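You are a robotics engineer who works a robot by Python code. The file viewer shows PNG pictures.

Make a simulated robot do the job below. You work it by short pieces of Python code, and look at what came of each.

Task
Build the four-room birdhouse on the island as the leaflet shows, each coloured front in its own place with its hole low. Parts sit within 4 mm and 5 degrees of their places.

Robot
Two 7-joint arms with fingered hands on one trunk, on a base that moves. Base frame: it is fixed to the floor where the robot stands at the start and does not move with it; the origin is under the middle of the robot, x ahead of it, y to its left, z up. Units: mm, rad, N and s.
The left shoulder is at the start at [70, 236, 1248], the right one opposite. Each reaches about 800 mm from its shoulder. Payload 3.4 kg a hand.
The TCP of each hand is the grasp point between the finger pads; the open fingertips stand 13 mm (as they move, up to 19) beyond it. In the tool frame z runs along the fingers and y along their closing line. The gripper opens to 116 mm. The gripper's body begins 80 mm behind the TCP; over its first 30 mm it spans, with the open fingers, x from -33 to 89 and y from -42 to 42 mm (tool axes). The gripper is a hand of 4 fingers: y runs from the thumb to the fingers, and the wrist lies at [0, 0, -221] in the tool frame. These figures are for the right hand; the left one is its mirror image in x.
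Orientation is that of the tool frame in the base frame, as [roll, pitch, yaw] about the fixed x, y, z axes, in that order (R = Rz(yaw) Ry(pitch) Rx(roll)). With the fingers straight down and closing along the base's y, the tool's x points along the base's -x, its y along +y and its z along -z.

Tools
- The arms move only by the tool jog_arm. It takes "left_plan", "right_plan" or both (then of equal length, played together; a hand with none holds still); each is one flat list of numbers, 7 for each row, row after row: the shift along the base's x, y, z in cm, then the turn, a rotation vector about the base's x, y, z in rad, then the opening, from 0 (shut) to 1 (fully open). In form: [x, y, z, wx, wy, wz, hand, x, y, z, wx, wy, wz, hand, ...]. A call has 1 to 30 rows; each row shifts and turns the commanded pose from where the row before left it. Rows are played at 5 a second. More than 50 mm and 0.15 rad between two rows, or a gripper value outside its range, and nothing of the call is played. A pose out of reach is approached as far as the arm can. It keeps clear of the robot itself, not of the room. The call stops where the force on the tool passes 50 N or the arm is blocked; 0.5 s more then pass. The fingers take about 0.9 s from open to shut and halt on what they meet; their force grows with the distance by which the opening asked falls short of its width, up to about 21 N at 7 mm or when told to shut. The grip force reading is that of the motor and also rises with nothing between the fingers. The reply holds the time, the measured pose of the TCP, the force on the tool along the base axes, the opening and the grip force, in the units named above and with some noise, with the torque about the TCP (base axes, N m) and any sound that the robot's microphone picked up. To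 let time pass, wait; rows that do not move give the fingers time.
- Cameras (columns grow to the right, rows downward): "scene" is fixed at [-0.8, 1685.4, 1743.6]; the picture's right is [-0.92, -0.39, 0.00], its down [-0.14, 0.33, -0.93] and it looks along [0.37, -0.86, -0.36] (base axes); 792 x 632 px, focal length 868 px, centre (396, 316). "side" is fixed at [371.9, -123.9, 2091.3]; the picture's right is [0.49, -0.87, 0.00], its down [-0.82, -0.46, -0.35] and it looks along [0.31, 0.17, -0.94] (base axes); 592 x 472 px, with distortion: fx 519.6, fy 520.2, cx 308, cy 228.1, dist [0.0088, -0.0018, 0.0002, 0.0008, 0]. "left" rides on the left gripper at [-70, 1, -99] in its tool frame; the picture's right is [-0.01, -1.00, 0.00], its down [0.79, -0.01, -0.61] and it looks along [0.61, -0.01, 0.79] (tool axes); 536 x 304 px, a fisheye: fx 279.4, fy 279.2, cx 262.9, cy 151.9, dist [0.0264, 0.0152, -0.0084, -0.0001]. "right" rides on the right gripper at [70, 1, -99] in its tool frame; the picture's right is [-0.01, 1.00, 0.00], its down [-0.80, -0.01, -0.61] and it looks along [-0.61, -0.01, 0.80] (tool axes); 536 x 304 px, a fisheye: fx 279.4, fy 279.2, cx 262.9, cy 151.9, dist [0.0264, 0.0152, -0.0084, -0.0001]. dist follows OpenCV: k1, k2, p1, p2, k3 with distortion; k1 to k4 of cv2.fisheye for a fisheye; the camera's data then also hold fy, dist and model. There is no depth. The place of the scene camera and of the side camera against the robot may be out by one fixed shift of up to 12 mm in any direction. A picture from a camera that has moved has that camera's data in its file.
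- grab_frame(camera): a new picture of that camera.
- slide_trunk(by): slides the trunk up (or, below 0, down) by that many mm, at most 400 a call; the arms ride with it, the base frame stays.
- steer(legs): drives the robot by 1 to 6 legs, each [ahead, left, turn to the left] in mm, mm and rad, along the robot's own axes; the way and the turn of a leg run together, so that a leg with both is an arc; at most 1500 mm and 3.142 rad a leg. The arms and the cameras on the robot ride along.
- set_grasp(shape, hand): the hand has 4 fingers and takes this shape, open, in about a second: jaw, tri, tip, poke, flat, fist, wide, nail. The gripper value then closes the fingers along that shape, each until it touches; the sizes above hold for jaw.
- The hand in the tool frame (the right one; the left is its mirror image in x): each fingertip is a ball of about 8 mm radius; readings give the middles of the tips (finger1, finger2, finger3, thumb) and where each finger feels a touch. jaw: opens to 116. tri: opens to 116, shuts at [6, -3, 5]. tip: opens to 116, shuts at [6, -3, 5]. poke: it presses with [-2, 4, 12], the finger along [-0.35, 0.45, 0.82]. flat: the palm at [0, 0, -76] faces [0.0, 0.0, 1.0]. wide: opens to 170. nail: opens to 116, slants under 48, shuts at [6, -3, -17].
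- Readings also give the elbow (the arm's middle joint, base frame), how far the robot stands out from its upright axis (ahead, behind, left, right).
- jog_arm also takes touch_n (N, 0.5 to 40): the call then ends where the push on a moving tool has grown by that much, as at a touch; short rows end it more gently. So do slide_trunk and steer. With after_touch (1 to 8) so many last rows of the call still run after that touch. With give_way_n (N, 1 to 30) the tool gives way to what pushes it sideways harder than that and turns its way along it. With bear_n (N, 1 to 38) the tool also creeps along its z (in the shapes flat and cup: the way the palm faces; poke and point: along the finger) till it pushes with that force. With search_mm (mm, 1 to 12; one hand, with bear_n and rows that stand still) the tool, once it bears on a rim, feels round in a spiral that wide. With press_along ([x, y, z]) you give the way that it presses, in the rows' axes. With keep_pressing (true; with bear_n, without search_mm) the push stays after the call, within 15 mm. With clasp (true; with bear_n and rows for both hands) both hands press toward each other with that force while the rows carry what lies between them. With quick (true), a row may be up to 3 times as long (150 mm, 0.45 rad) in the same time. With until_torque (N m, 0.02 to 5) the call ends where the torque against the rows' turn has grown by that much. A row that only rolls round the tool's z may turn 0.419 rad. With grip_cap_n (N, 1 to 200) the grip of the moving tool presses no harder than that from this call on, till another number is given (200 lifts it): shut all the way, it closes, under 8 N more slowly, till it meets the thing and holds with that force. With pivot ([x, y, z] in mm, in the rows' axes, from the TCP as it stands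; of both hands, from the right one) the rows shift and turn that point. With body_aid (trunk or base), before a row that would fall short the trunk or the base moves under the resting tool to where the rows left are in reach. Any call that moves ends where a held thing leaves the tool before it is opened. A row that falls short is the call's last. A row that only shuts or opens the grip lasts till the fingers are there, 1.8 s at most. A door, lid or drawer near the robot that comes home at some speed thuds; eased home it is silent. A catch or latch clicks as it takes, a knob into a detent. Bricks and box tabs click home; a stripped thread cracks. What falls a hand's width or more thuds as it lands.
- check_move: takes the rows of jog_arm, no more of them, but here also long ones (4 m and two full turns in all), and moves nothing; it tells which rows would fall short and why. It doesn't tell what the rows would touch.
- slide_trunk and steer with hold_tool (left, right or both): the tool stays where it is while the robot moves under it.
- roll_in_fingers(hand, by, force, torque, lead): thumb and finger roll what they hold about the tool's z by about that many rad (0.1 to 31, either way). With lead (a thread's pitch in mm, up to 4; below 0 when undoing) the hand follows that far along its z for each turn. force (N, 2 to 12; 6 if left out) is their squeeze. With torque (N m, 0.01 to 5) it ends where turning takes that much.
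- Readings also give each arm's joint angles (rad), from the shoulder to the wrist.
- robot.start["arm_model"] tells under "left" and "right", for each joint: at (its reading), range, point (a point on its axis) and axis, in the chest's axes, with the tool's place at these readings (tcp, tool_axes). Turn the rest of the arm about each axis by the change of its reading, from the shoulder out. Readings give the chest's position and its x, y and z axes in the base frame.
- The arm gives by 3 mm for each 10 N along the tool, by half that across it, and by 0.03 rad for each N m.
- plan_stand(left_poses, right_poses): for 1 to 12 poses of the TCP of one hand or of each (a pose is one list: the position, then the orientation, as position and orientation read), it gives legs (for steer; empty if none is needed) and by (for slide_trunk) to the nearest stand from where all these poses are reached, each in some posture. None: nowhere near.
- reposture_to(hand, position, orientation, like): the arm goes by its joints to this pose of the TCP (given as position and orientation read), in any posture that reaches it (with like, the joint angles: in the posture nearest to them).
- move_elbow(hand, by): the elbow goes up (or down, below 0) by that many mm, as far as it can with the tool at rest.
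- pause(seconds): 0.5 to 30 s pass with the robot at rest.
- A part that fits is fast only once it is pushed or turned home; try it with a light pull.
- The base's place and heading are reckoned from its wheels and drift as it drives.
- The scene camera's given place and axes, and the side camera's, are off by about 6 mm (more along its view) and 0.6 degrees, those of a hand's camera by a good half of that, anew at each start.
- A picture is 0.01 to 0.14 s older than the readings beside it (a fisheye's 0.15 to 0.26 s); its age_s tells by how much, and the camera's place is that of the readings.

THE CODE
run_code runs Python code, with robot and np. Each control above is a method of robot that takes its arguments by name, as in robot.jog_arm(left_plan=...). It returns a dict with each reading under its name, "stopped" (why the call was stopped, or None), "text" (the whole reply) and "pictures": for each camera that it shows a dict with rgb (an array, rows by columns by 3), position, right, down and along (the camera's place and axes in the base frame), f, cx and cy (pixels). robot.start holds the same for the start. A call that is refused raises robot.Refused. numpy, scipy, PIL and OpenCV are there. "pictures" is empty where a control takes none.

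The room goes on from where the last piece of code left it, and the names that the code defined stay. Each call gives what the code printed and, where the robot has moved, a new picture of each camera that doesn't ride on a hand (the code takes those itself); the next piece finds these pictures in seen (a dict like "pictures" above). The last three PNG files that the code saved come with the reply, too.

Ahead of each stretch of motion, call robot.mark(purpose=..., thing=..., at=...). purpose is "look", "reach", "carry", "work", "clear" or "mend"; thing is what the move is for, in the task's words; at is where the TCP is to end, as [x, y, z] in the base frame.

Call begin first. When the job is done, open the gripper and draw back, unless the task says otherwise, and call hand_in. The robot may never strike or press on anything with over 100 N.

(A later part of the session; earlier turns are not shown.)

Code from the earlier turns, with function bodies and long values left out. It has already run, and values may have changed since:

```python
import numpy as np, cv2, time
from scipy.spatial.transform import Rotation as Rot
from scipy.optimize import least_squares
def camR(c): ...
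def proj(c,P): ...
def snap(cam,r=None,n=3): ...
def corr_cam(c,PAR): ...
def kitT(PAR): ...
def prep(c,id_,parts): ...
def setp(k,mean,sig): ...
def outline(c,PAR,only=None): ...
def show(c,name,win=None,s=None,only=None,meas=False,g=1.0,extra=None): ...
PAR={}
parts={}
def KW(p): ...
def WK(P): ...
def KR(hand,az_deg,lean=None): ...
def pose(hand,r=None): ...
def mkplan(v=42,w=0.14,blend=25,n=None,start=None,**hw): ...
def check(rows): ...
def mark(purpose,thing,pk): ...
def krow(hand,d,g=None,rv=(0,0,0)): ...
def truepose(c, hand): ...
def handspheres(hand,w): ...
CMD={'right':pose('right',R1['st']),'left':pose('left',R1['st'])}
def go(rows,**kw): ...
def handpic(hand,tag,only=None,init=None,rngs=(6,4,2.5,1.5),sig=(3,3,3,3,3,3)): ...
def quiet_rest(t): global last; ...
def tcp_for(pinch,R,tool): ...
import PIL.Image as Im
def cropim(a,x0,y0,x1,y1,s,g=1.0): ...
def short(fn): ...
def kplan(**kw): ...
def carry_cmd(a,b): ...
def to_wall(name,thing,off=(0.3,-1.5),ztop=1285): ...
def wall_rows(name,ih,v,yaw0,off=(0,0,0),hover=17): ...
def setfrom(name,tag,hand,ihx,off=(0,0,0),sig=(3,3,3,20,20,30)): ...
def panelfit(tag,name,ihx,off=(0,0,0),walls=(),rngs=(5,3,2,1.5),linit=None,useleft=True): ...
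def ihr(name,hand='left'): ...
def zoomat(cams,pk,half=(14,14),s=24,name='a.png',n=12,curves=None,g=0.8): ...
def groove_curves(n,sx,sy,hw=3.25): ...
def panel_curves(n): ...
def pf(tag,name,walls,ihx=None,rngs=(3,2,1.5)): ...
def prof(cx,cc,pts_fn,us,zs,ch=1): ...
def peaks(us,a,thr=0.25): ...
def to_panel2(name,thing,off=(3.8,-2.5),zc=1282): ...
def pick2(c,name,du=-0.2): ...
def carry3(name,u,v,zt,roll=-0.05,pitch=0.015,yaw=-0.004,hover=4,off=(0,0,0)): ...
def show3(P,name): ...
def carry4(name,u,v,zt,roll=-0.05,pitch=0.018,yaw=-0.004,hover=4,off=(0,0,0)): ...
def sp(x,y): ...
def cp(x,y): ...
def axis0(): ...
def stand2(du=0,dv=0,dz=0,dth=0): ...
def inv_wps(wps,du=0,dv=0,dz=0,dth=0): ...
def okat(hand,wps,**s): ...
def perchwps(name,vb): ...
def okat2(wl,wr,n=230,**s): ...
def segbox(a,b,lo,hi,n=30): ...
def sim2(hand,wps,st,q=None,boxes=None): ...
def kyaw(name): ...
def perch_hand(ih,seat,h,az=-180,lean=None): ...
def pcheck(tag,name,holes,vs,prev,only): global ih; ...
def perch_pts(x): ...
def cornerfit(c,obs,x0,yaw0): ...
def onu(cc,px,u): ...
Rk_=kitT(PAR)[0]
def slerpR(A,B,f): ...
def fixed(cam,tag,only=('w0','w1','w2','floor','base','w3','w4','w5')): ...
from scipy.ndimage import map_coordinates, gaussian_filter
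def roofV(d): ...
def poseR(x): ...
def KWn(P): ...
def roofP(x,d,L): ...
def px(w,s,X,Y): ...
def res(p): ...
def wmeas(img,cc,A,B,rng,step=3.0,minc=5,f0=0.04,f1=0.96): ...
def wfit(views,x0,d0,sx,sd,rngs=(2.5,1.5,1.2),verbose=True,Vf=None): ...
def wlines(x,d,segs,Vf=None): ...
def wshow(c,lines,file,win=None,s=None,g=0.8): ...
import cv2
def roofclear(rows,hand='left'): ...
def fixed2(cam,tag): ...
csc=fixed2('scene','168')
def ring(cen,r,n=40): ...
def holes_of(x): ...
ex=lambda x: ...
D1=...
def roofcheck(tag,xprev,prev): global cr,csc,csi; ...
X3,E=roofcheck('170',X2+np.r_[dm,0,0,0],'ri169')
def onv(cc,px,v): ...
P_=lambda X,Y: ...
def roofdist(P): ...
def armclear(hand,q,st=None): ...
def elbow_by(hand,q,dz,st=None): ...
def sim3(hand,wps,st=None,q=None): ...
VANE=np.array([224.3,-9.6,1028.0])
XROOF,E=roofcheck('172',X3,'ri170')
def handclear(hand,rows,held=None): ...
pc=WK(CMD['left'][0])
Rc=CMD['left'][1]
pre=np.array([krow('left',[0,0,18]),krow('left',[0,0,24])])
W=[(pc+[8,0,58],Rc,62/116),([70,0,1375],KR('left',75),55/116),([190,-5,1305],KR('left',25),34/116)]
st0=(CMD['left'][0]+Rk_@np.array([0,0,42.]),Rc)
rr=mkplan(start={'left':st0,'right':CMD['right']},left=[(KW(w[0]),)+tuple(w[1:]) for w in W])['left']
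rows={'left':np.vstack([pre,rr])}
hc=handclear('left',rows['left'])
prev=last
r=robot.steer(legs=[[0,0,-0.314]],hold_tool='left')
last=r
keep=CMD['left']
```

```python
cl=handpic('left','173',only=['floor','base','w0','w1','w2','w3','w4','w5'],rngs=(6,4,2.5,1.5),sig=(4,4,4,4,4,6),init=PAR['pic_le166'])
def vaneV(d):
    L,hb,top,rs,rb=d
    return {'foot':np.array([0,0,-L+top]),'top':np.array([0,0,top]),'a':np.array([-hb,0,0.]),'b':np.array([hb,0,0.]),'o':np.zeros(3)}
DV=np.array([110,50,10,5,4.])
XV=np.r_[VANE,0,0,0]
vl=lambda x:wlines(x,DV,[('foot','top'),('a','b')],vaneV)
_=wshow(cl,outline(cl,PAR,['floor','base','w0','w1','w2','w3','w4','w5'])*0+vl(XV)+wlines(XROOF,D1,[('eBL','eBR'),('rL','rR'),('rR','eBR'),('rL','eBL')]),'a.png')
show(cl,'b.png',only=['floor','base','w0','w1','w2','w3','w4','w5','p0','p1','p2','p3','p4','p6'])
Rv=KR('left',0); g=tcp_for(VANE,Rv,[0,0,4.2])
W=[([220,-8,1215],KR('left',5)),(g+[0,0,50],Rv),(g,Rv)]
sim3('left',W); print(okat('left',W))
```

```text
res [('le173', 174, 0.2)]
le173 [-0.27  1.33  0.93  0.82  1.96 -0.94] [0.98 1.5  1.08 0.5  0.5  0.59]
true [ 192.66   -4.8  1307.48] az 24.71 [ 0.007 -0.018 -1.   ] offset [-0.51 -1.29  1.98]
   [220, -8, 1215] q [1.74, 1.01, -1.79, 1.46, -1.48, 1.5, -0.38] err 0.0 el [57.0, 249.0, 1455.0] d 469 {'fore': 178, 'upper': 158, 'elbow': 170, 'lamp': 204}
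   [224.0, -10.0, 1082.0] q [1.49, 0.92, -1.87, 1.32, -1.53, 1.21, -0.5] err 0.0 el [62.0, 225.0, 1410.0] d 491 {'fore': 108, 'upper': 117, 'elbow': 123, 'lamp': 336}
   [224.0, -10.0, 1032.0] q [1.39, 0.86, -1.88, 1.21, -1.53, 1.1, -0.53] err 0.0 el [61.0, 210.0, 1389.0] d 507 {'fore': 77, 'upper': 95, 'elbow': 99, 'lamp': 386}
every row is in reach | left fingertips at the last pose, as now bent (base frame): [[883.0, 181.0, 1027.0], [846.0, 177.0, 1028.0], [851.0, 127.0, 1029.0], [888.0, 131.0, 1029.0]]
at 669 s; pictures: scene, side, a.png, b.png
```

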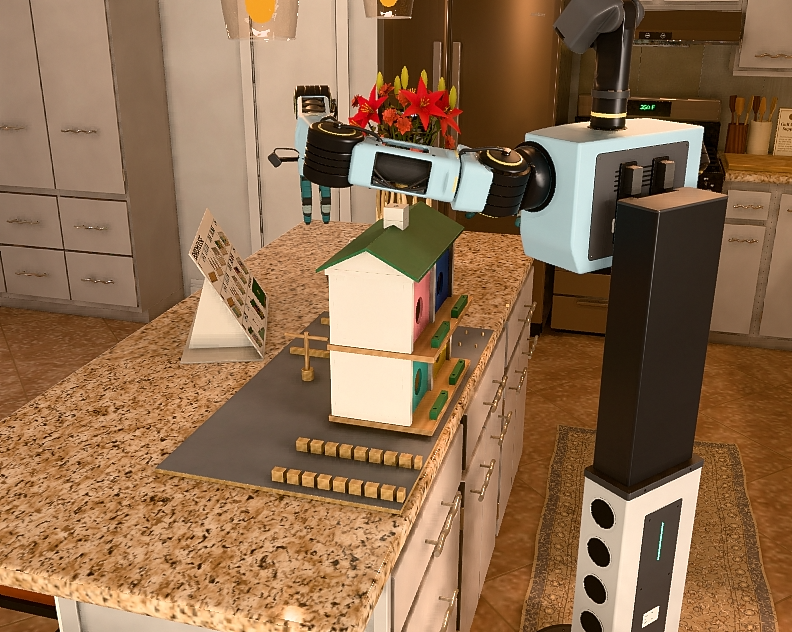

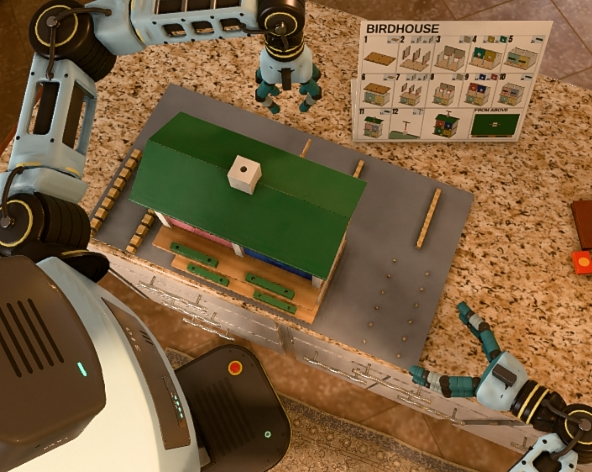

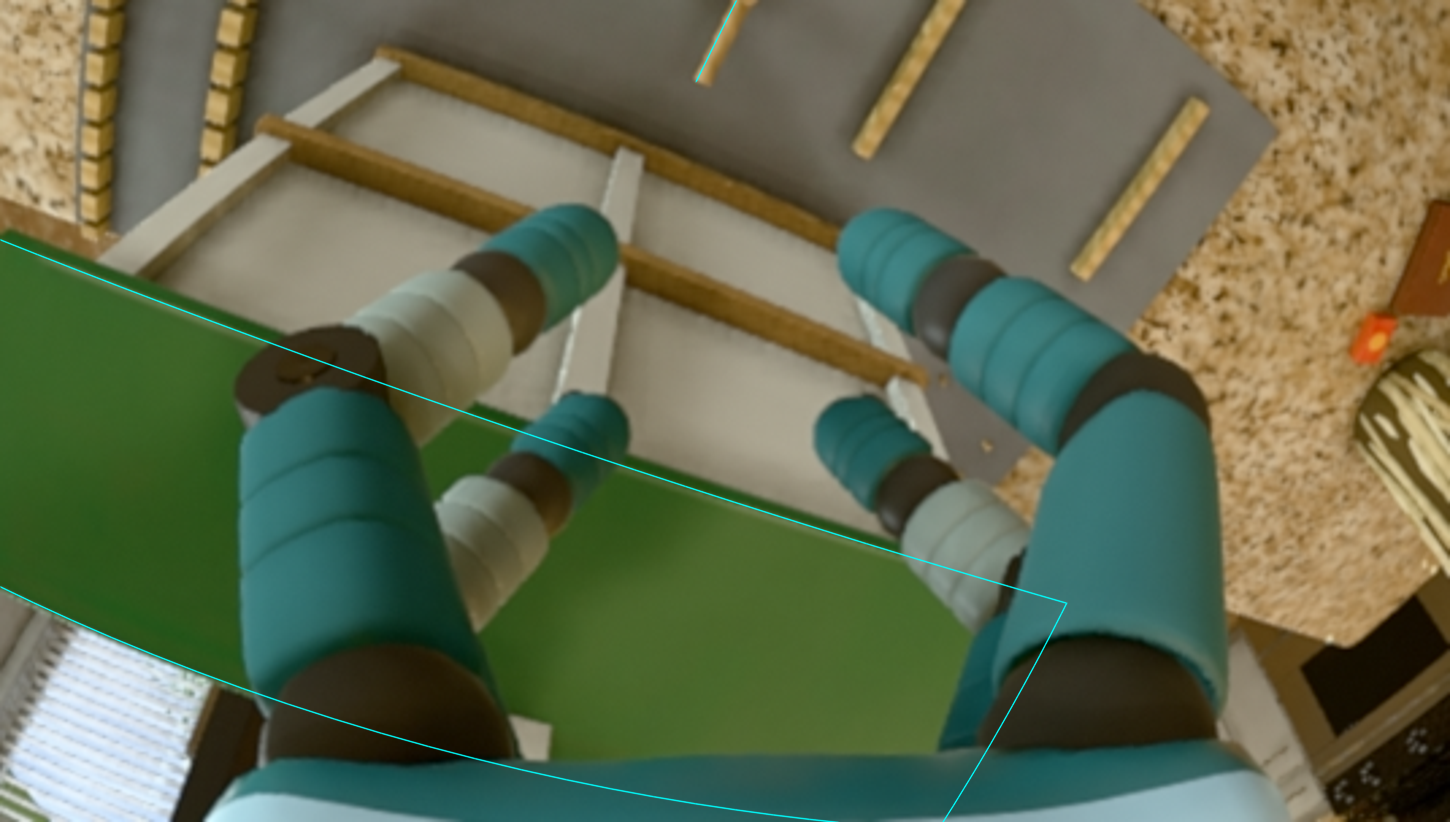

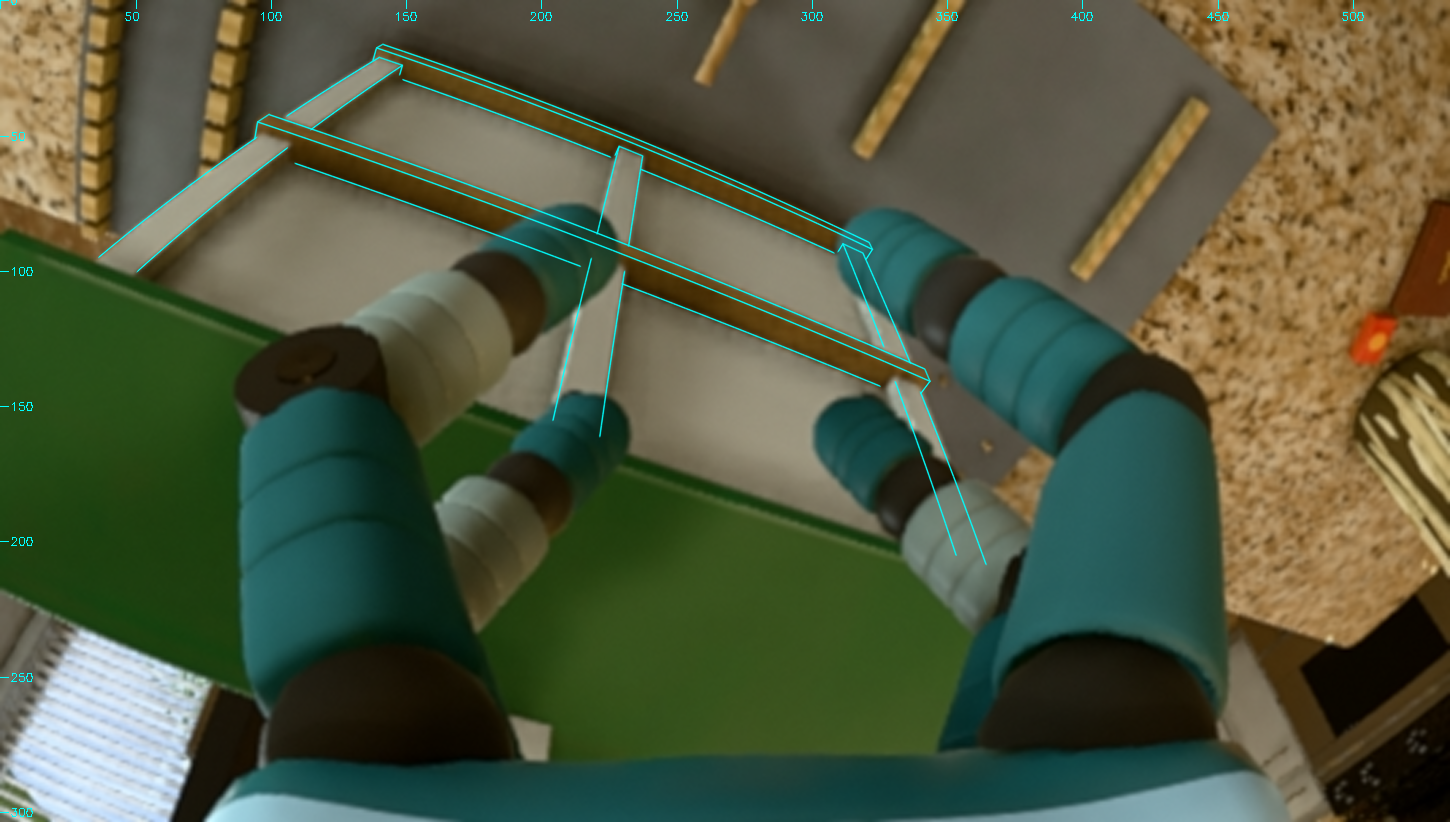

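```python
VANE=np.array([225.0,-11.7,1027.0]); OFFL=np.array([-0.8,-1.0,1.0])
g=tcp_for(VANE,Rv,[0,0,4.2])-OFFL
W=[([220,-9,1215],KR('left',5),30/116),(g+[0,0,36],Rv,30/116)]
rows=kplan(left=W); hc=handclear('left',rows['left']); print(hc,rows['left'].shape)
assert hc[0][0]>15
go(rows); quiet_rest(0.6)
print(armclear('left',np.array(last['left_joint angles'])))
cl=handpic('left','174',only=['floor','base','w3','w4','w5','w1'],rngs=(6,4,2.5,1.5),sig=(4,4,4,4,4,6),init=PAR['pic_le173'])
XV=np.r_[VANE,0,0,0]
_=wshow(cl,outline(cl,PAR,['floor','base','w3','w4','w5'])+vl(XV),'a.png')
csc=fixed2('scene','174'); _=wshow(csc,vl(XV),'b.png',(270,280,345,390),10)
```

```text
((51.1, 5), (1000000000.0, 0)) (8, 7)
t 671.2 stopped None
left kit [ 228.63  -11.08 1066.5 ] az -0.34 z-axis [-0.0001, -0.0156, -0.9999] F [-0.2 -0.5 -0.3] T [-0.03 -0.02  0.03] w 30.9 gf 0.0 q [1.449, 0.918, -1.834, 1.293, -1.538, 1.187, -0.531]
  | left_fingertips: [[-18.8, 22.8, 4.8], [19.0, 23.2, 5.3], [19.5, -23.2, 5.0], [-18.7, -23.3, 4.4]]
  | left joints allow a turn about the tool's z of: [2.443, -3.491]
{'fore': 99, 'upper': 106, 'elbow': 112, 'lamp': 350}
res [('le174', 86, 0.22)]
le174 [-0.42 -2.48 -1.43  1.57  2.45  8.94] [3.72 2.83 2.94 0.74 1.03 1.32]
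true [ 220.81  -15.11 1061.9 ] az -0.36 [-0.001 -0.015 -1.   ] offset [-7.41 -1.36 -5.6 ]
Traceback (most recent call last):
  File "code337", line 11, in <module>
    _=wshow(cl,outline(cl,PAR,['floor','base','w3','w4','w5'])+vl(XV),'a.png')
  File "code318", line 50, in wshow
    q=((proj(cc,L)+0.5-win[:2])*s-0.5); cv2.polylines(im,[np.round(q*16).astype(np.int32)],False,(0,255,255),1,cv2.LINE_AA,4)
        ~~~~^^^^^^
ValueError: operands could not be broadcast together with shapes (2,2) (3,)
at 672 s; pictures: scene, side
```

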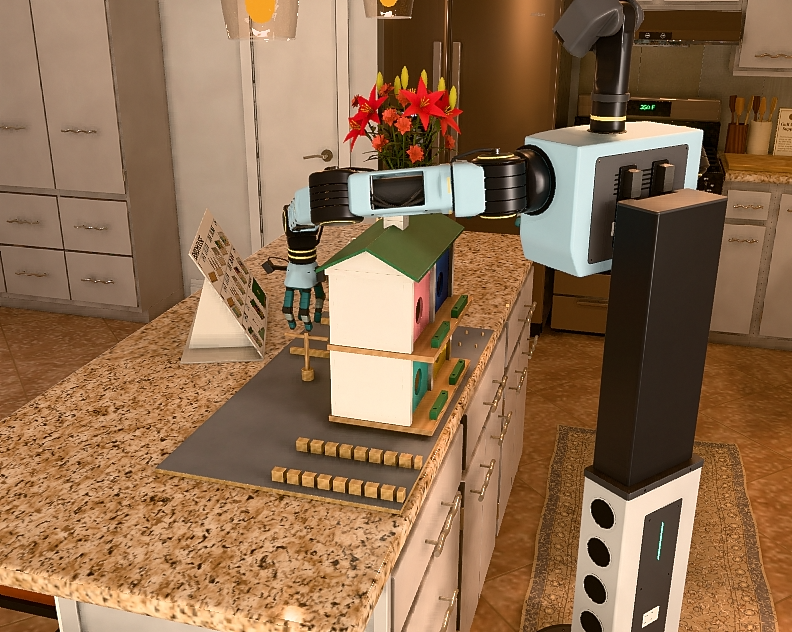

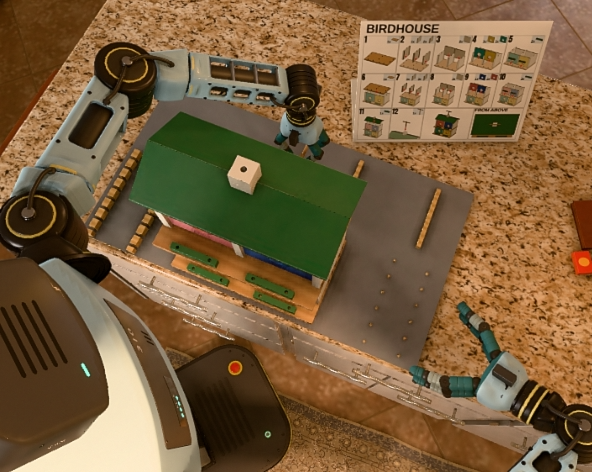

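```python
show(cl,'a.png',only=['floor','base','w3','w4','w5'])
PAR['pic_le174']=PAR['pic_le173'].copy()
show(cl,'b.png',only=['floor','base','w3','w4','w5'])
csc=fixed2('scene','174')
A=wshow(csc,vl(XV),None,(270,280,345,390),9); B=wshow(cl,vl(XV),None,(190,0,350,200),4.9)
W_=Im.new('RGB',(A.shape[1]+B.shape[1],990)); W_.paste(Im.fromarray(A),(0,0)); W_.paste(Im.fromarray(B),(A.shape[1],0)); W_.save('c.png')
print(WK(pose('left')[0]))
```

```text
[ 228.218  -13.755 1067.5  ]
at 672 s; pictures: a.png, b.png, c.png
```

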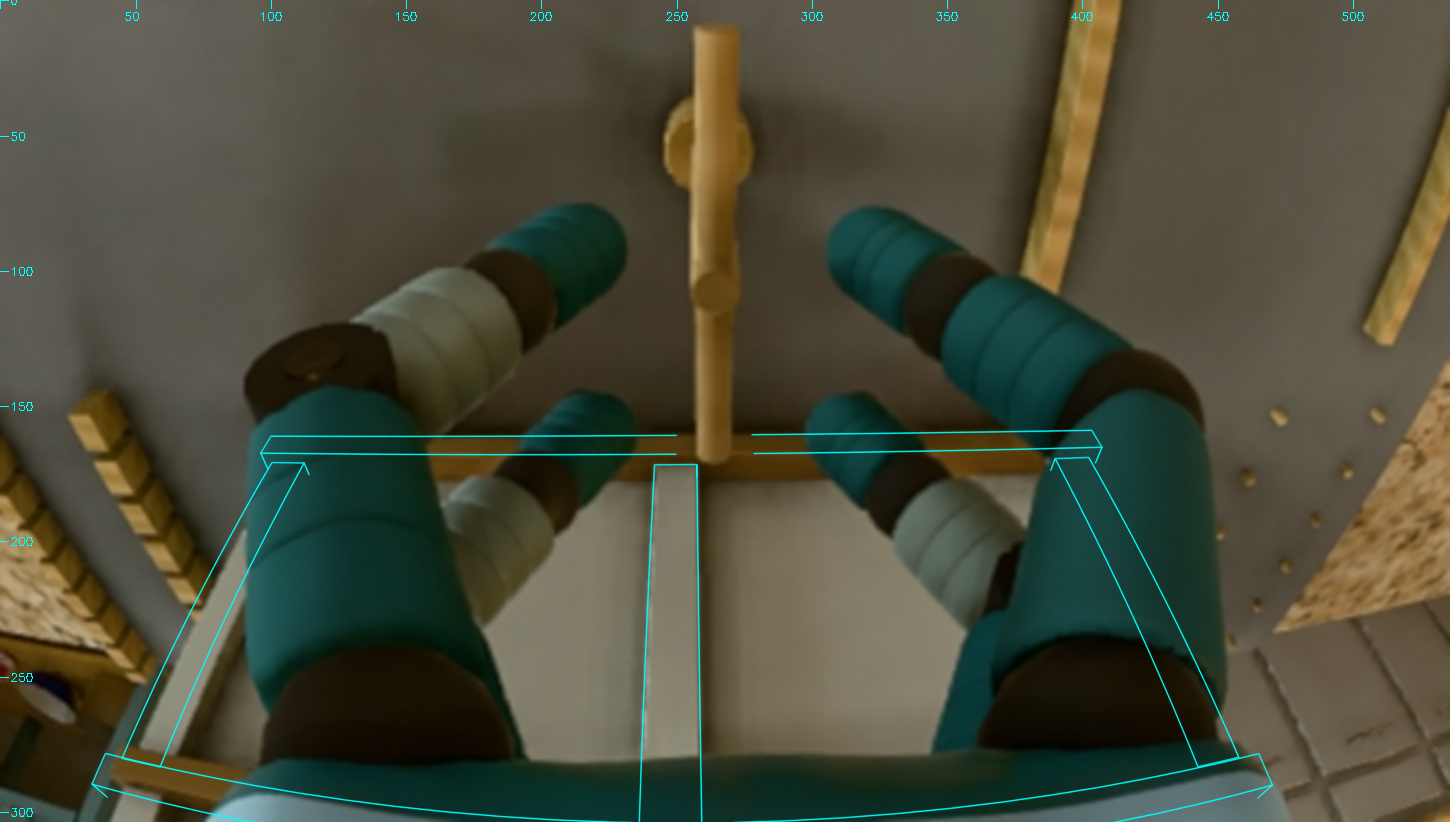

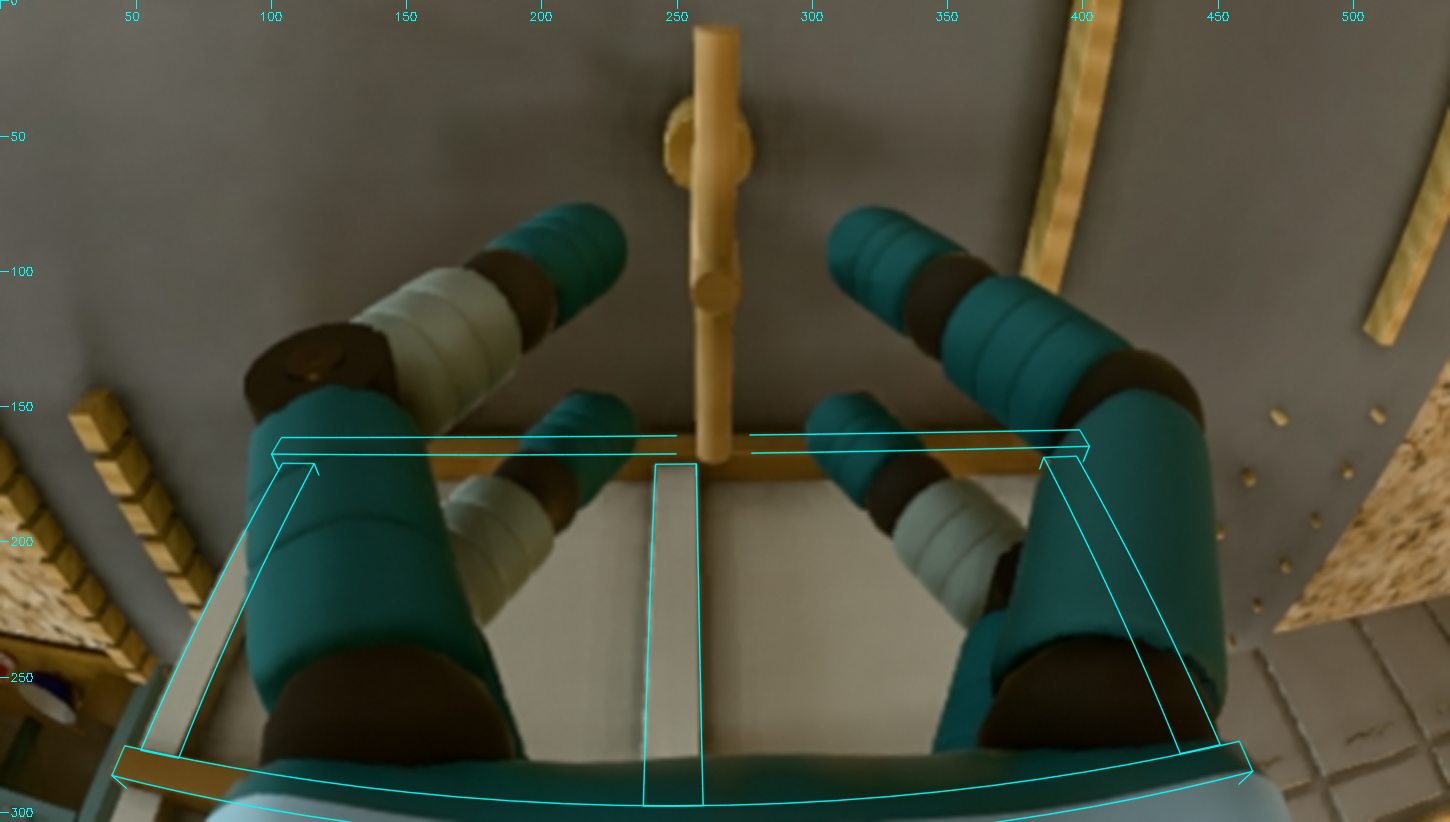

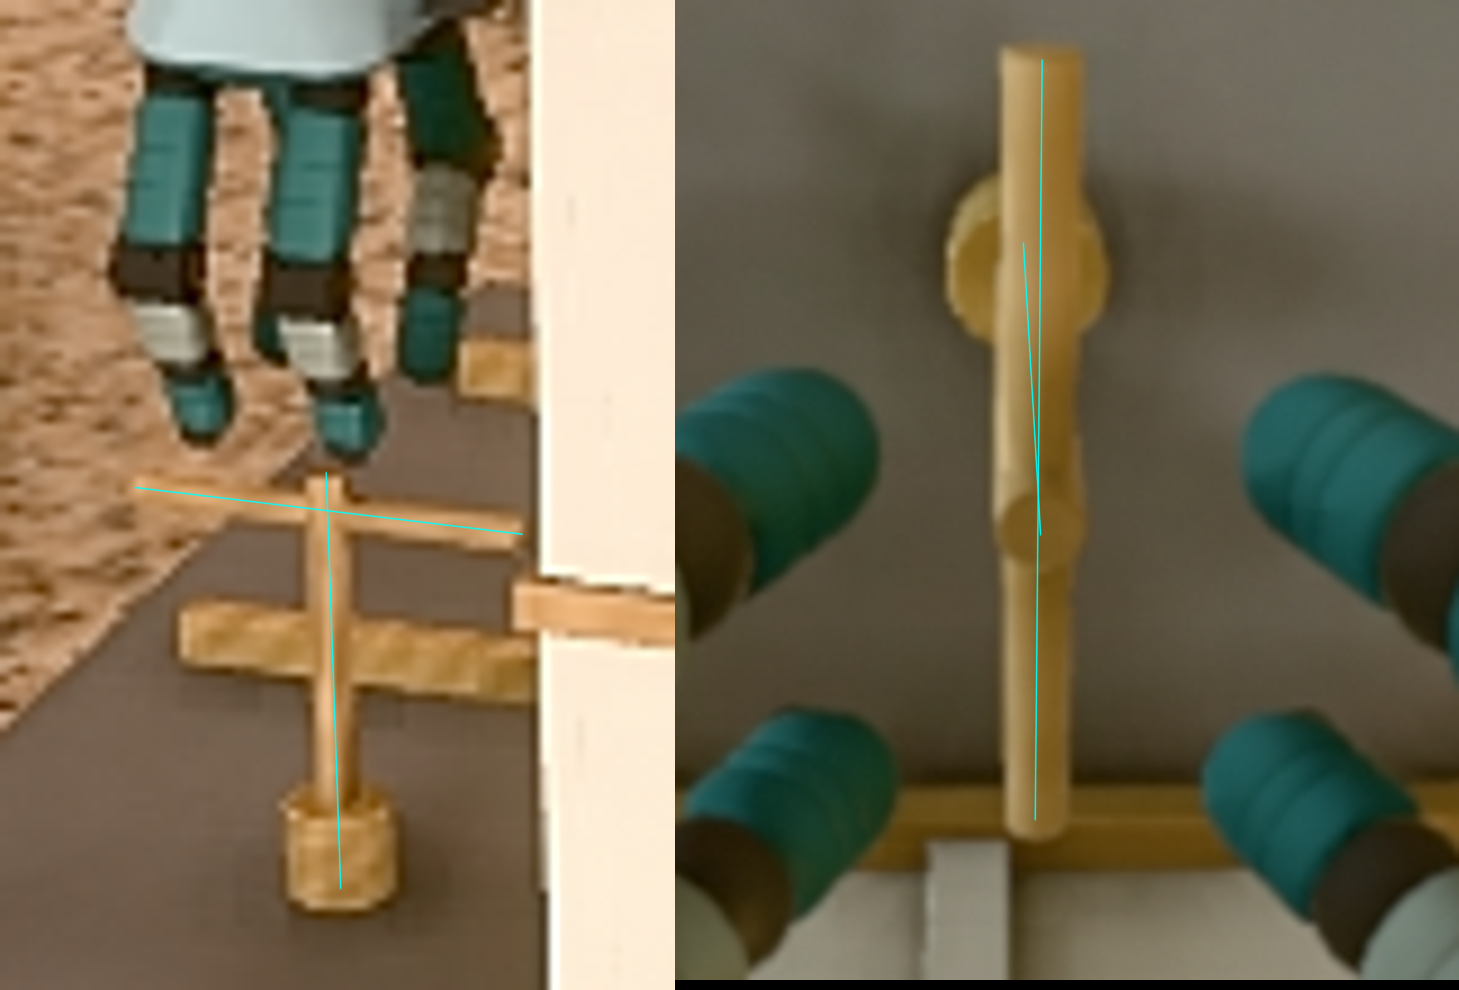

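```python
def vcurves(x,d,C,feats):
    # returns list of (points(n,3) base, tangent(n,3)) for silhouette features of the vane; C camera centre (base)
    L,hb,top,rs,rb=d; R=Rk_@poseR(x)@Rot.from_euler('z',VYAW0).as_matrix(); o=KW(x[:3]); out=[]
    for ft in feats:
        ax,r=(R[:,2],rs) if ft[0] in('stem','foot','top') else (R[:,0],rb)
        if ft[0] in('stem','bar'):
            s=np.linspace(ft[1],ft[2],ft[3] if len(ft)>3 else 8); P=o+s[:,None]*ax; n=np.cross(ax,P-C); n/=np.linalg.norm(n,axis=1)[:,None]
            for sg in (ft[4] if len(ft)>4 else (1,-1)): out.append((P+sg*r*n,np.tile(ax,(len(s),1))))
        else:
            s={'foot':top-L,'top':top,'a':-hb,'b':hb}[ft[0]]; P=o+s*ax; w=(P-C)/np.linalg.norm(P-C); n=np.cross(ax,w); n/=np.linalg.norm(n); m=np.cross(n,ax)
            out_dir=np.sign(s)*(ax-w*(w@ax)); m=m*np.sign(m@out_dir)
            a=np.array([-0.35,0,0.35]); rr=r-(ft[1] if len(ft)>1 else 0)
            out.append((P+rr*(np.cos(a)[:,None]*m+np.sin(a)[:,None]*n),-np.sin(a)[:,None]*m+np.cos(a)[:,None]*n))
    return out
def emeas(img,q,nr,rng,minc=5):
    s=np.arange(-rng-0.75,rng+0.76,0.25); H,Wd=img.shape[:2]; o=np.full(len(q),np.nan)
    for i in range(len(q)):
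        if not(3<q[i,0]<Wd-4 and 3<q[i,1]<H-4): continue
        tg=np.array([nr[i,1],-nr[i,0]]); pts=q[i]+s[:,None,None]*nr[i]+np.array([-0.7,0,0.7])[None,:,None]*tg
        pr=np.stack([map_coordinates(img[...,k],[pts[...,1],pts[...,0]],order=1).mean(1) for k in range(3)],1)
        g=np.linalg.norm(pr[4:]-pr[:-4],axis=1); ss=s[2:-2]; k=int(np.argmax(g))
        if k==0 or k==len(g)-1 or g[k]<minc: continue
        w=np.maximum(g-0.6*g[k],0); lo=k; hi=k
        while lo>0 and w[lo-1]>0: lo-=1
        while hi<len(g)-1 and w[hi+1]>0: hi+=1
        o[i]=(w[lo:hi+1]*ss[lo:hi+1]).sum()/w[lo:hi+1].sum()
    return o
def vfit(views,x0,d0,sx,sd=np.zeros(5),rngs=(2.5,1.5,1.2)):
    p=np.r_[x0,d0].astype(float); p0=p.copy(); sg=np.r_[sx,sd]; fr=sg>0; ccs=[corr_cam(c,PAR) for c,_ in views]
    for rng in rngs:
        M=[]
        for (c,feats),cc in zip(views,ccs):
            img=c['flt'].astype(float); m=[]
            rg=rng if c['name']=='left' else min(rng,1.8)
            for P,T in vcurves(p[:6],p[6:],np.array(cc['position']),feats):
                q=proj(cc,P); tg=proj(cc,P+0.1*T)-q; tg/=np.linalg.norm(tg,axis=1)[:,None]; nr=np.c_[-tg[:,1],tg[:,0]]
                o=emeas(img,q,nr,rg); m.append((q+np.nan_to_num(o)[:,None]*nr,nr,~np.isnan(o)))
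            M.append(m)
        def resid(pp):
            return [[((proj(cc,P)-mq)*nr).sum(1)[okk] for (P,T),(mq,nr,okk) in zip(vcurves(pp[:6],pp[6:],np.array(cc['position']),feats),m)] for (c,feats),cc,m in zip(views,ccs,M)]
        def res(z):
            pp=p.copy(); pp[fr]=z; r=np.concatenate([x for v in resid(pp) for x in v])
            return np.r_[np.sign(r)*np.sqrt(np.log1p((r/0.45)**2)),(z-p0[fr])/sg[fr]]
        s=least_squares(res,p[fr],x_scale=sg[fr]); p[fr]=s.x
    sd_=np.zeros(len(p)); sd_[fr]=np.sqrt(np.diag(np.linalg.inv(s.jac.T@s.jac)))
    print('vane',p[:6].round(2).tolist(),'sd',sd_[:6].round(2).tolist(),'dims',p[6:].round(2).tolist())
    for (c,_),v in zip(views,resid(p)): print('  ',c['name'],' '.join('%d/%.2f'%(len(r),np.median(r)) if len(r) else '0' for r in v))
    return p[:6],p[6:]
def vdraw(c,x,d,feats): return [P for P,T in vcurves(x,d,np.array(corr_cam(c,PAR)['position']),feats)]
VYAW0=0.0
F_le=[('bar',14,47,10),('bar',-47,-14,10),('a',),('b',)]
F_sc=[('stem',-70,-12,12),('bar',-45,-10,6),('bar',10,22,3),('top',),('a',)]
XV,DV=vfit([(cl,F_le),(csc,F_sc)],XV,DV,[2,2,2,20,20,20],[0,1,1,0.5,0.5])
A=wshow(csc,vdraw(csc,XV,DV,F_sc),None,(270,280,345,390),9); B=wshow(cl,vdraw(cl,XV,DV,F_le),None,(190,0,350,200),4.9)
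W_=Im.new('RGB',(A.shape[1]+B.shape[1],990)); W_.paste(Im.fromarray(A),(0,0)); W_.paste(Im.fromarray(B),(A.shape[1],0)); W_.save('c.png')
pt,Rt=truepose(cl,'left'); print('hand true',WK(pt).round(2),(Rk_.T@Rt).round(3).tolist(),'bar in tool',(Rt.T@(KW(XV[:3])-pt)).round(2))
```

```text
vane [224.76, -11.81, 1026.02, 1.29, 6.81, -0.78] sd [0.24, 0.05, 0.34, 1.46, 16.73, 9.05] dims [110.0, 50.69, 8.65, 4.53, 4.13]
   left 7/0.00 8/-0.02 10/0.08 10/-0.06 3/0.00 2/0.02
   scene 12/-0.01 7/0.09 6/-0.54 6/0.26 3/-0.56 3/0.46 3/0.33 3/0.85
hand true [ 227.2   -14.71 1069.48] [[-1.0, 0.006, -0.0], [0.006, 1.0, -0.019], [0.0, -0.019, -1.0]] bar in tool [ 2.44  3.72 43.4 ]
at 672 s; pictures: c.png
```

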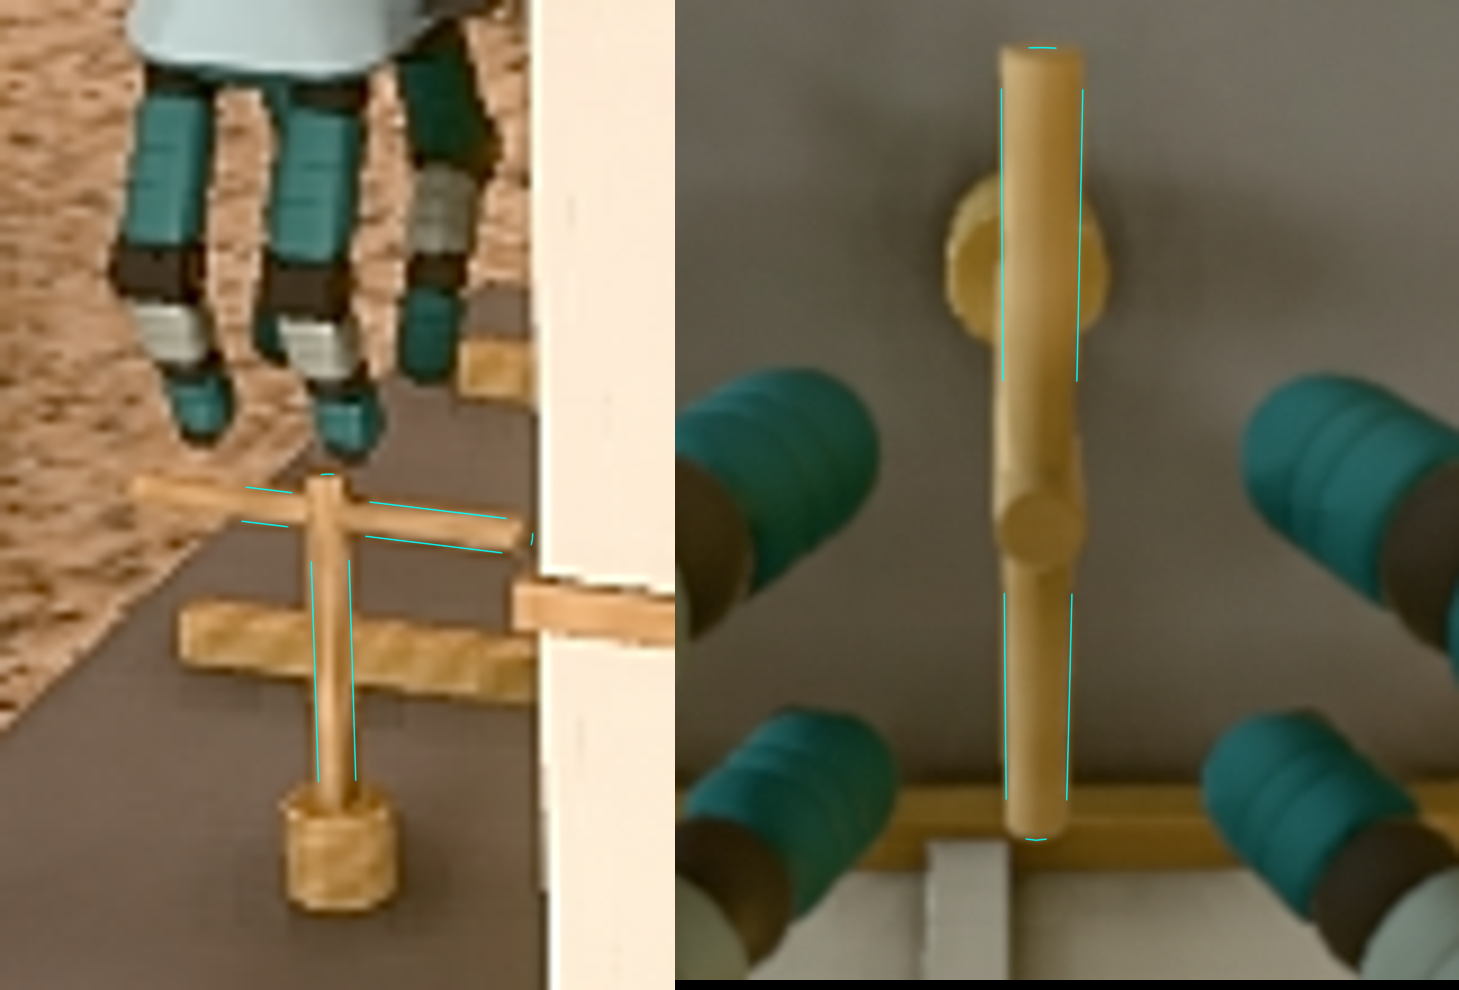

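```python
def mountcam(c):
    sx=-1 if c['name']=='left' else 1
    # nominal mount from the start pictures/readings
    q={k:v for k,v in c.items() if k!='id'}
    if c['name']=='left': q.update(position=[-70,1,-99],right=[-0.01,-1,0],down=[0.79,-0.01,-0.61],along=[0.61,-0.01,0.79])
    return q
# better: average the mount over several still pictures and readings
Ms=[]
for i in range(8):
    r_=robot.grab_frame(camera='left'); c_=r_['pictures']['left']
    if 'left_position' in r_: p_,R_=pose('left',r_)
    else: p_,R_=pose('left')
    Ms.append(np.r_[R_.T@(np.array(c_['position'])-p_),R_.T@np.array(c_['right']),R_.T@np.array(c_['down']),R_.T@np.array(c_['along']),WK(p_),WK(np.array(c_['position']))])
Ms=np.array(Ms); print(list(r_.keys())[:8]); print(Ms.mean(0).round(4)); print(Ms.std(0).round(3))
short(truepose)
```

```text
['stopped', 'text', 'taken', 'pictures']
[ -71.57     2.211  -97.454   -0.008   -1.       0.003    0.796   -0.008   -0.606    0.606   -0.003    0.796  228.218  -13.755 1067.5    299.81
  -10.25  1164.9  ]
[0. 0. 0. 0. 0. 0. 0. 0. 0. 0. 0. 0. 0. 0. 0. 0. 0. 0.]
truepose (c, hand) pose + NULL load_fast_load_fast:hand, c 'st' [] () unpack_sequence: store_fast_store_fast:p, R dict + NULL PAR () store_fast_load_fast:P2, P2 .pop + NULL|self 'pic_' c 'id' [] + None () ; corr_cam + NULL load_fast_load_fast:c, P2 () =>c0 corr_cam + NULL c PAR () =>c1 camR + NULL c1 () .T camR + NULL c0 () @ =>dR c1 'position' [] load_fast_load_fast:dR, p c0 'position' [] - @ + load_fast_load_fast:dR, R @ build_tuple: ret
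at 672 s; pictures: none, as the robot has not moved
```

```python
def toolcam(c):
    q={k:v for k,v in c.items() if k!='id'}
    q.update(position=np.array([-70,1,-99.]),right=np.array([-0.008,-1,0.003]),down=np.array([0.796,-0.008,-0.606]),along=np.array([0.606,-0.003,0.796]))
    return corr_cam(q,PAR)
def intool(c,P):
    cc=corr_cam(c,PAR); tc=toolcam(c)
    return (np.atleast_2d(P)-cc['position'])@camR(cc).T@camR(tc)+tc['position']
XV2,DV2=vfit([(cl,F_le)],XV,np.array([110,50,10,4.8,4.05]),[3,3,4,20,1,5],[0,0,0,0,0.2])
print('bar in tool',intool(cl,KW(XV[:3])).round(2),intool(cl,KW(XV2[:3])).round(2))
e=intool(cl,np.array([KW(XV2[:3]+poseR(XV2)@[s,0,0]) for s in (-50,50)])); print(e.round(2))
tc=toolcam(cl); ft=np.array(last['left_fingertips']); print(ft.tolist())
im=np.array(cropim(cl['flt'],190,50,350,200,7,0.8))
for f in ft:
    q=(proj(tc,f)[0]+0.5-[190,50])*7; rr=8/np.linalg.norm(f-tc['position'])*279.4*7
    cv2.circle(im,(int(q[0]),int(q[1])),int(rr),(0,255,255),1,cv2.LINE_AA)
Im.fromarray(im).save('a.png')
```

```text
vane [224.46, -11.8, 1026.43, 1.42, 6.81, -0.48] sd [0.3, 0.05, 0.57, 1.43, 1.0, 4.95] dims [110.0, 50.0, 10.0, 4.8, 4.14]
   left 7/-0.03 8/0.06 10/0.06 10/-0.03 3/0.00 1/0.01
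bar in tool [[ 4.03  2.49 41.85]] [[ 4.32  2.49 41.43]]
[[ 54.32   2.14  41.47]
 [-45.67   2.85  41.4 ]]
[[-18.8, 22.8, 4.8], [19.0, 23.2, 5.3], [19.5, -23.2, 5.0], [-18.7, -23.3, 4.4]]
at 672 s; pictures: a.png
```

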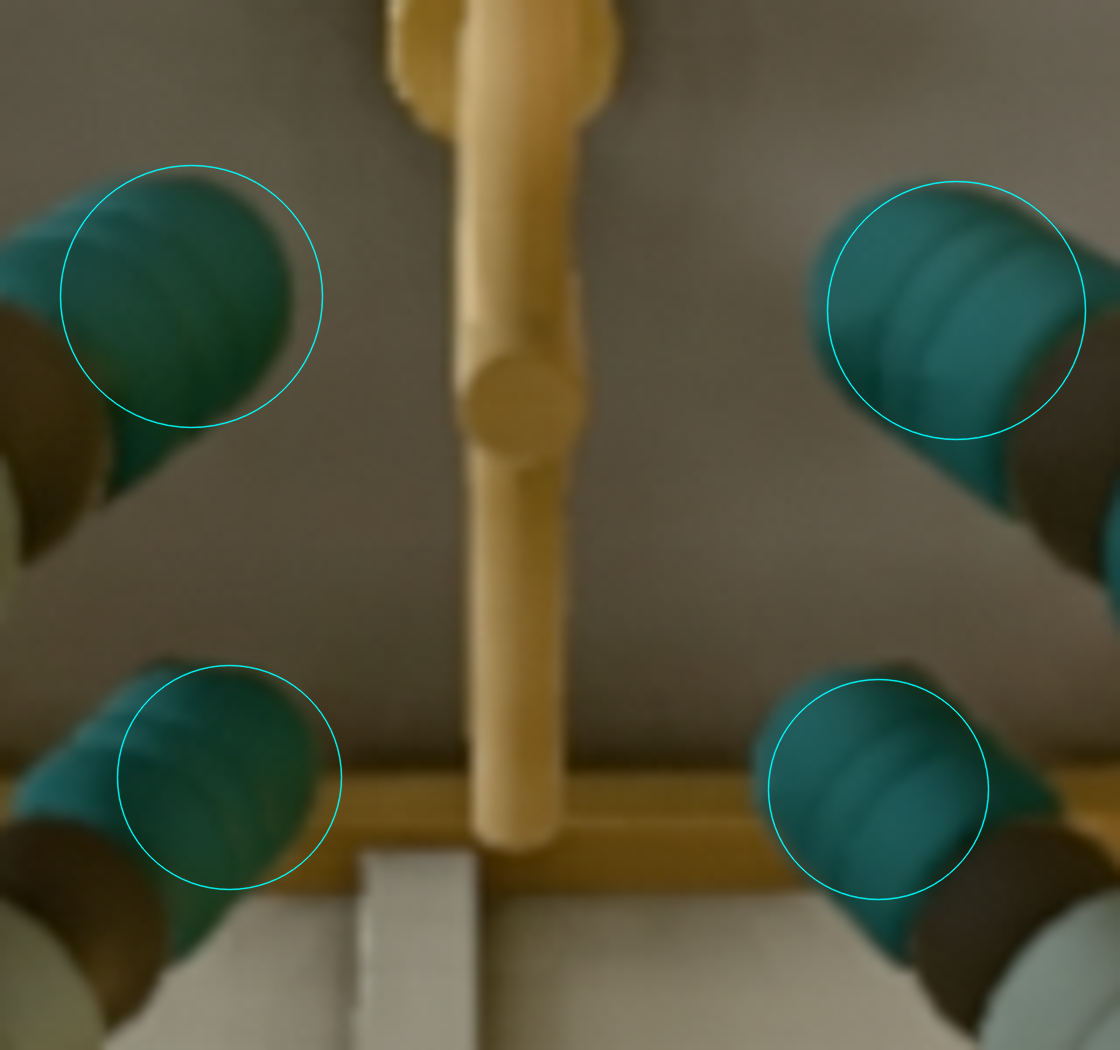

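```python
d=np.array([-4.2,0.5,-37.5])
rows=np.array([krow('left',[d[0]*a,d[1]*a,d[2]*b],rv=np.array([0.012,0,0.005])*a) for a,b in ((0.6,0.22),(0.4,0.36),(0,0.28),(0,0.14))])
go({'left':rows}); quiet_rest(0.6)
print(armclear('left',np.array(last['left_joint angles'])),last['left_mean force'])
cl=snap('left'); prep(cl,'le175',parts); PAR['pic_le175']=PAR['pic_le173'].copy()
F_le=[('bar',14,47,10),('bar',-47,-14,10),('a',),('b',)]
XV3,_=vfit([(cl,F_le)],XV2,DV2,[3,3,4,20,1,5],rngs=(6,4,2,1.5))
print('bar in tool',intool(cl,np.array([KW(XV3[:3]+poseR(XV3)@[s,0,0]) for s in (-19,0,19)])).round(2).tolist())
csc=fixed2('scene','175')
A=wshow(csc,vl(XV2),None,(275,290,345,390),9.9); B=wshow(cl,vdraw(cl,XV3,DV2,F_le),None,(190,10,350,230),4.5)
W_=Im.new('RGB',(A.shape[1]+B.shape[1],990)); W_.paste(Im.fromarray(A),(0,0)); W_.paste(Im.fromarray(B),(A.shape[1],0)); W_.save('c.png')
```

```text
t 673.1 stopped None
left kit [ 224.17  -11.37 1029.9 ] az 0.06 z-axis [-0.003, -0.0046, -1.0] F [-0.8 -0.  -0.5] T [-0.01 -0.01  0.  ] w 30.9 gf 0.0 q [1.374, 0.873, -1.845, 1.234, -1.546, 1.122, -0.525]
  | left_fingertips: [[-18.8, 22.8, 4.8], [19.0, 23.2, 5.3], [19.5, -23.2, 5.0], [-18.7, -23.3, 4.4]]
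  | left joints allow a turn about the tool's z of: [2.443, -3.491]
{'fore': 75, 'upper': 90, 'elbow': 95, 'lamp': 387} [0.02, -0.36, -0.25]
vane [225.37, -12.26, 1028.84, -1.37, 6.81, 1.71] sd [0.14, 0.04, 0.4, 1.27, 1.0, 4.75] dims [110.0, 50.0, 10.0, 4.8, 4.14]
   left 6/-0.21 10/0.13 10/0.00 9/0.02 3/0.14 3/-0.00
bar in tool [[16.85, 0.92, 2.48], [-2.15, 0.86, 2.43], [-21.15, 0.8, 2.37]]
at 674 s; pictures: scene, side, c.png
```

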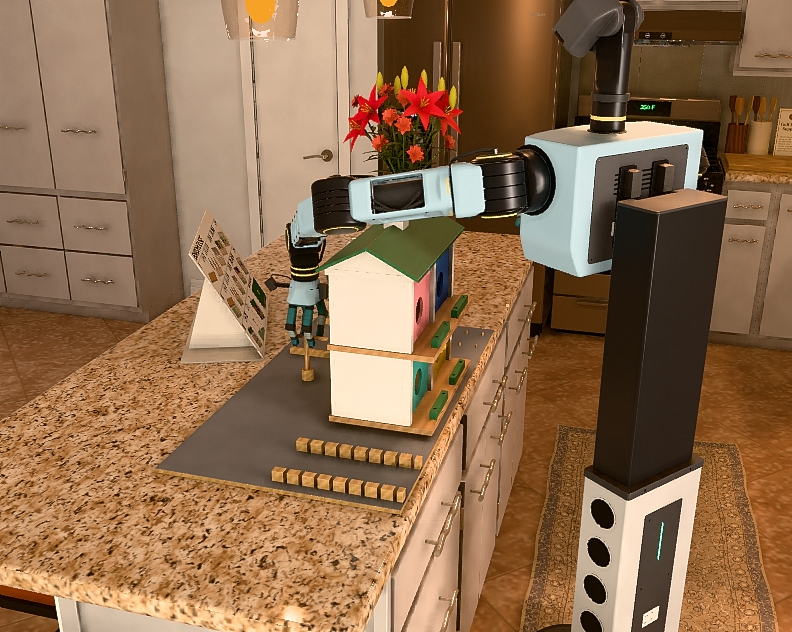

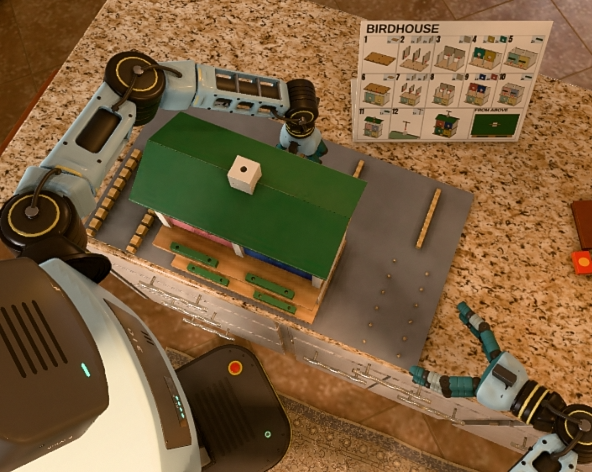

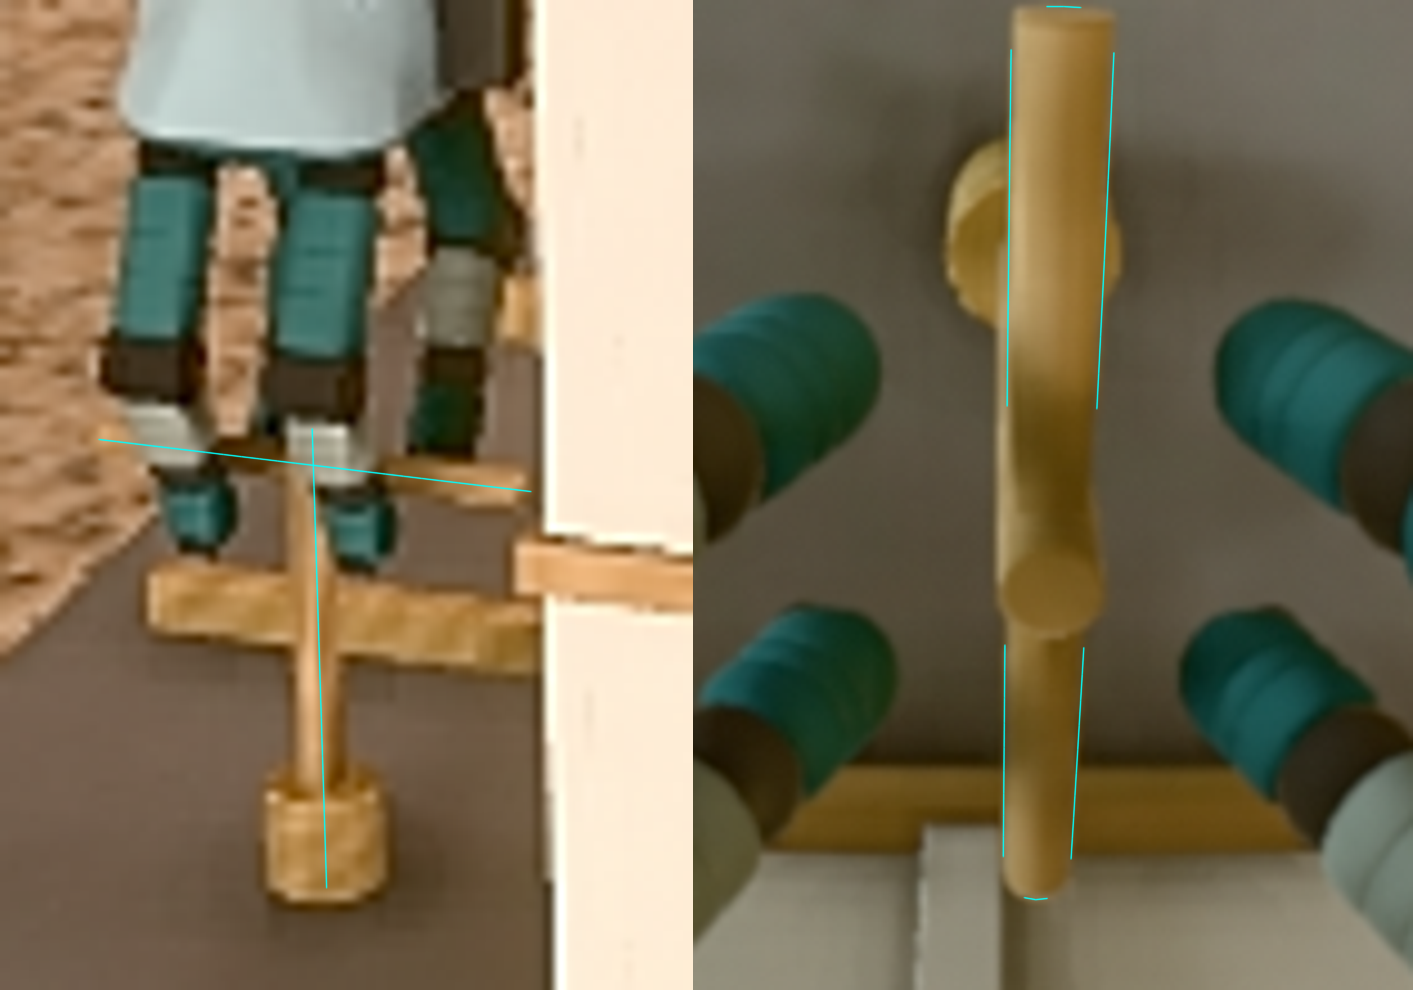

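```python
cc=corr_cam(csc,PAR)
im=np.array(cropim(csc['flt'],280,320,335,360,24,0.8))
for du in (-19,19):
    for dv in (23,-23):
        for z,col in ((1026.2,(0,255,255)),):
            P=KW([222.8+du,-11.5+dv,z]); q=(proj(cc,P)[0]+0.5-[280,320])*24; rr=8/np.linalg.norm(P-cc['position'])*868*24
            cv2.circle(im,(int(q[0]),int(q[1])),int(rr),col,1,cv2.LINE_AA)
for L in vl(np.r_[224.8,-11.8,1026.2,0,0,0]):
    q=((proj(cc,L)+0.5-[280,320])*24); cv2.polylines(im,[np.round(q).astype(np.int32)],False,(0,255,255),1,cv2.LINE_AA)
Im.fromarray(im).save('a.png')
```

```text
at 674 s; pictures: a.png
```

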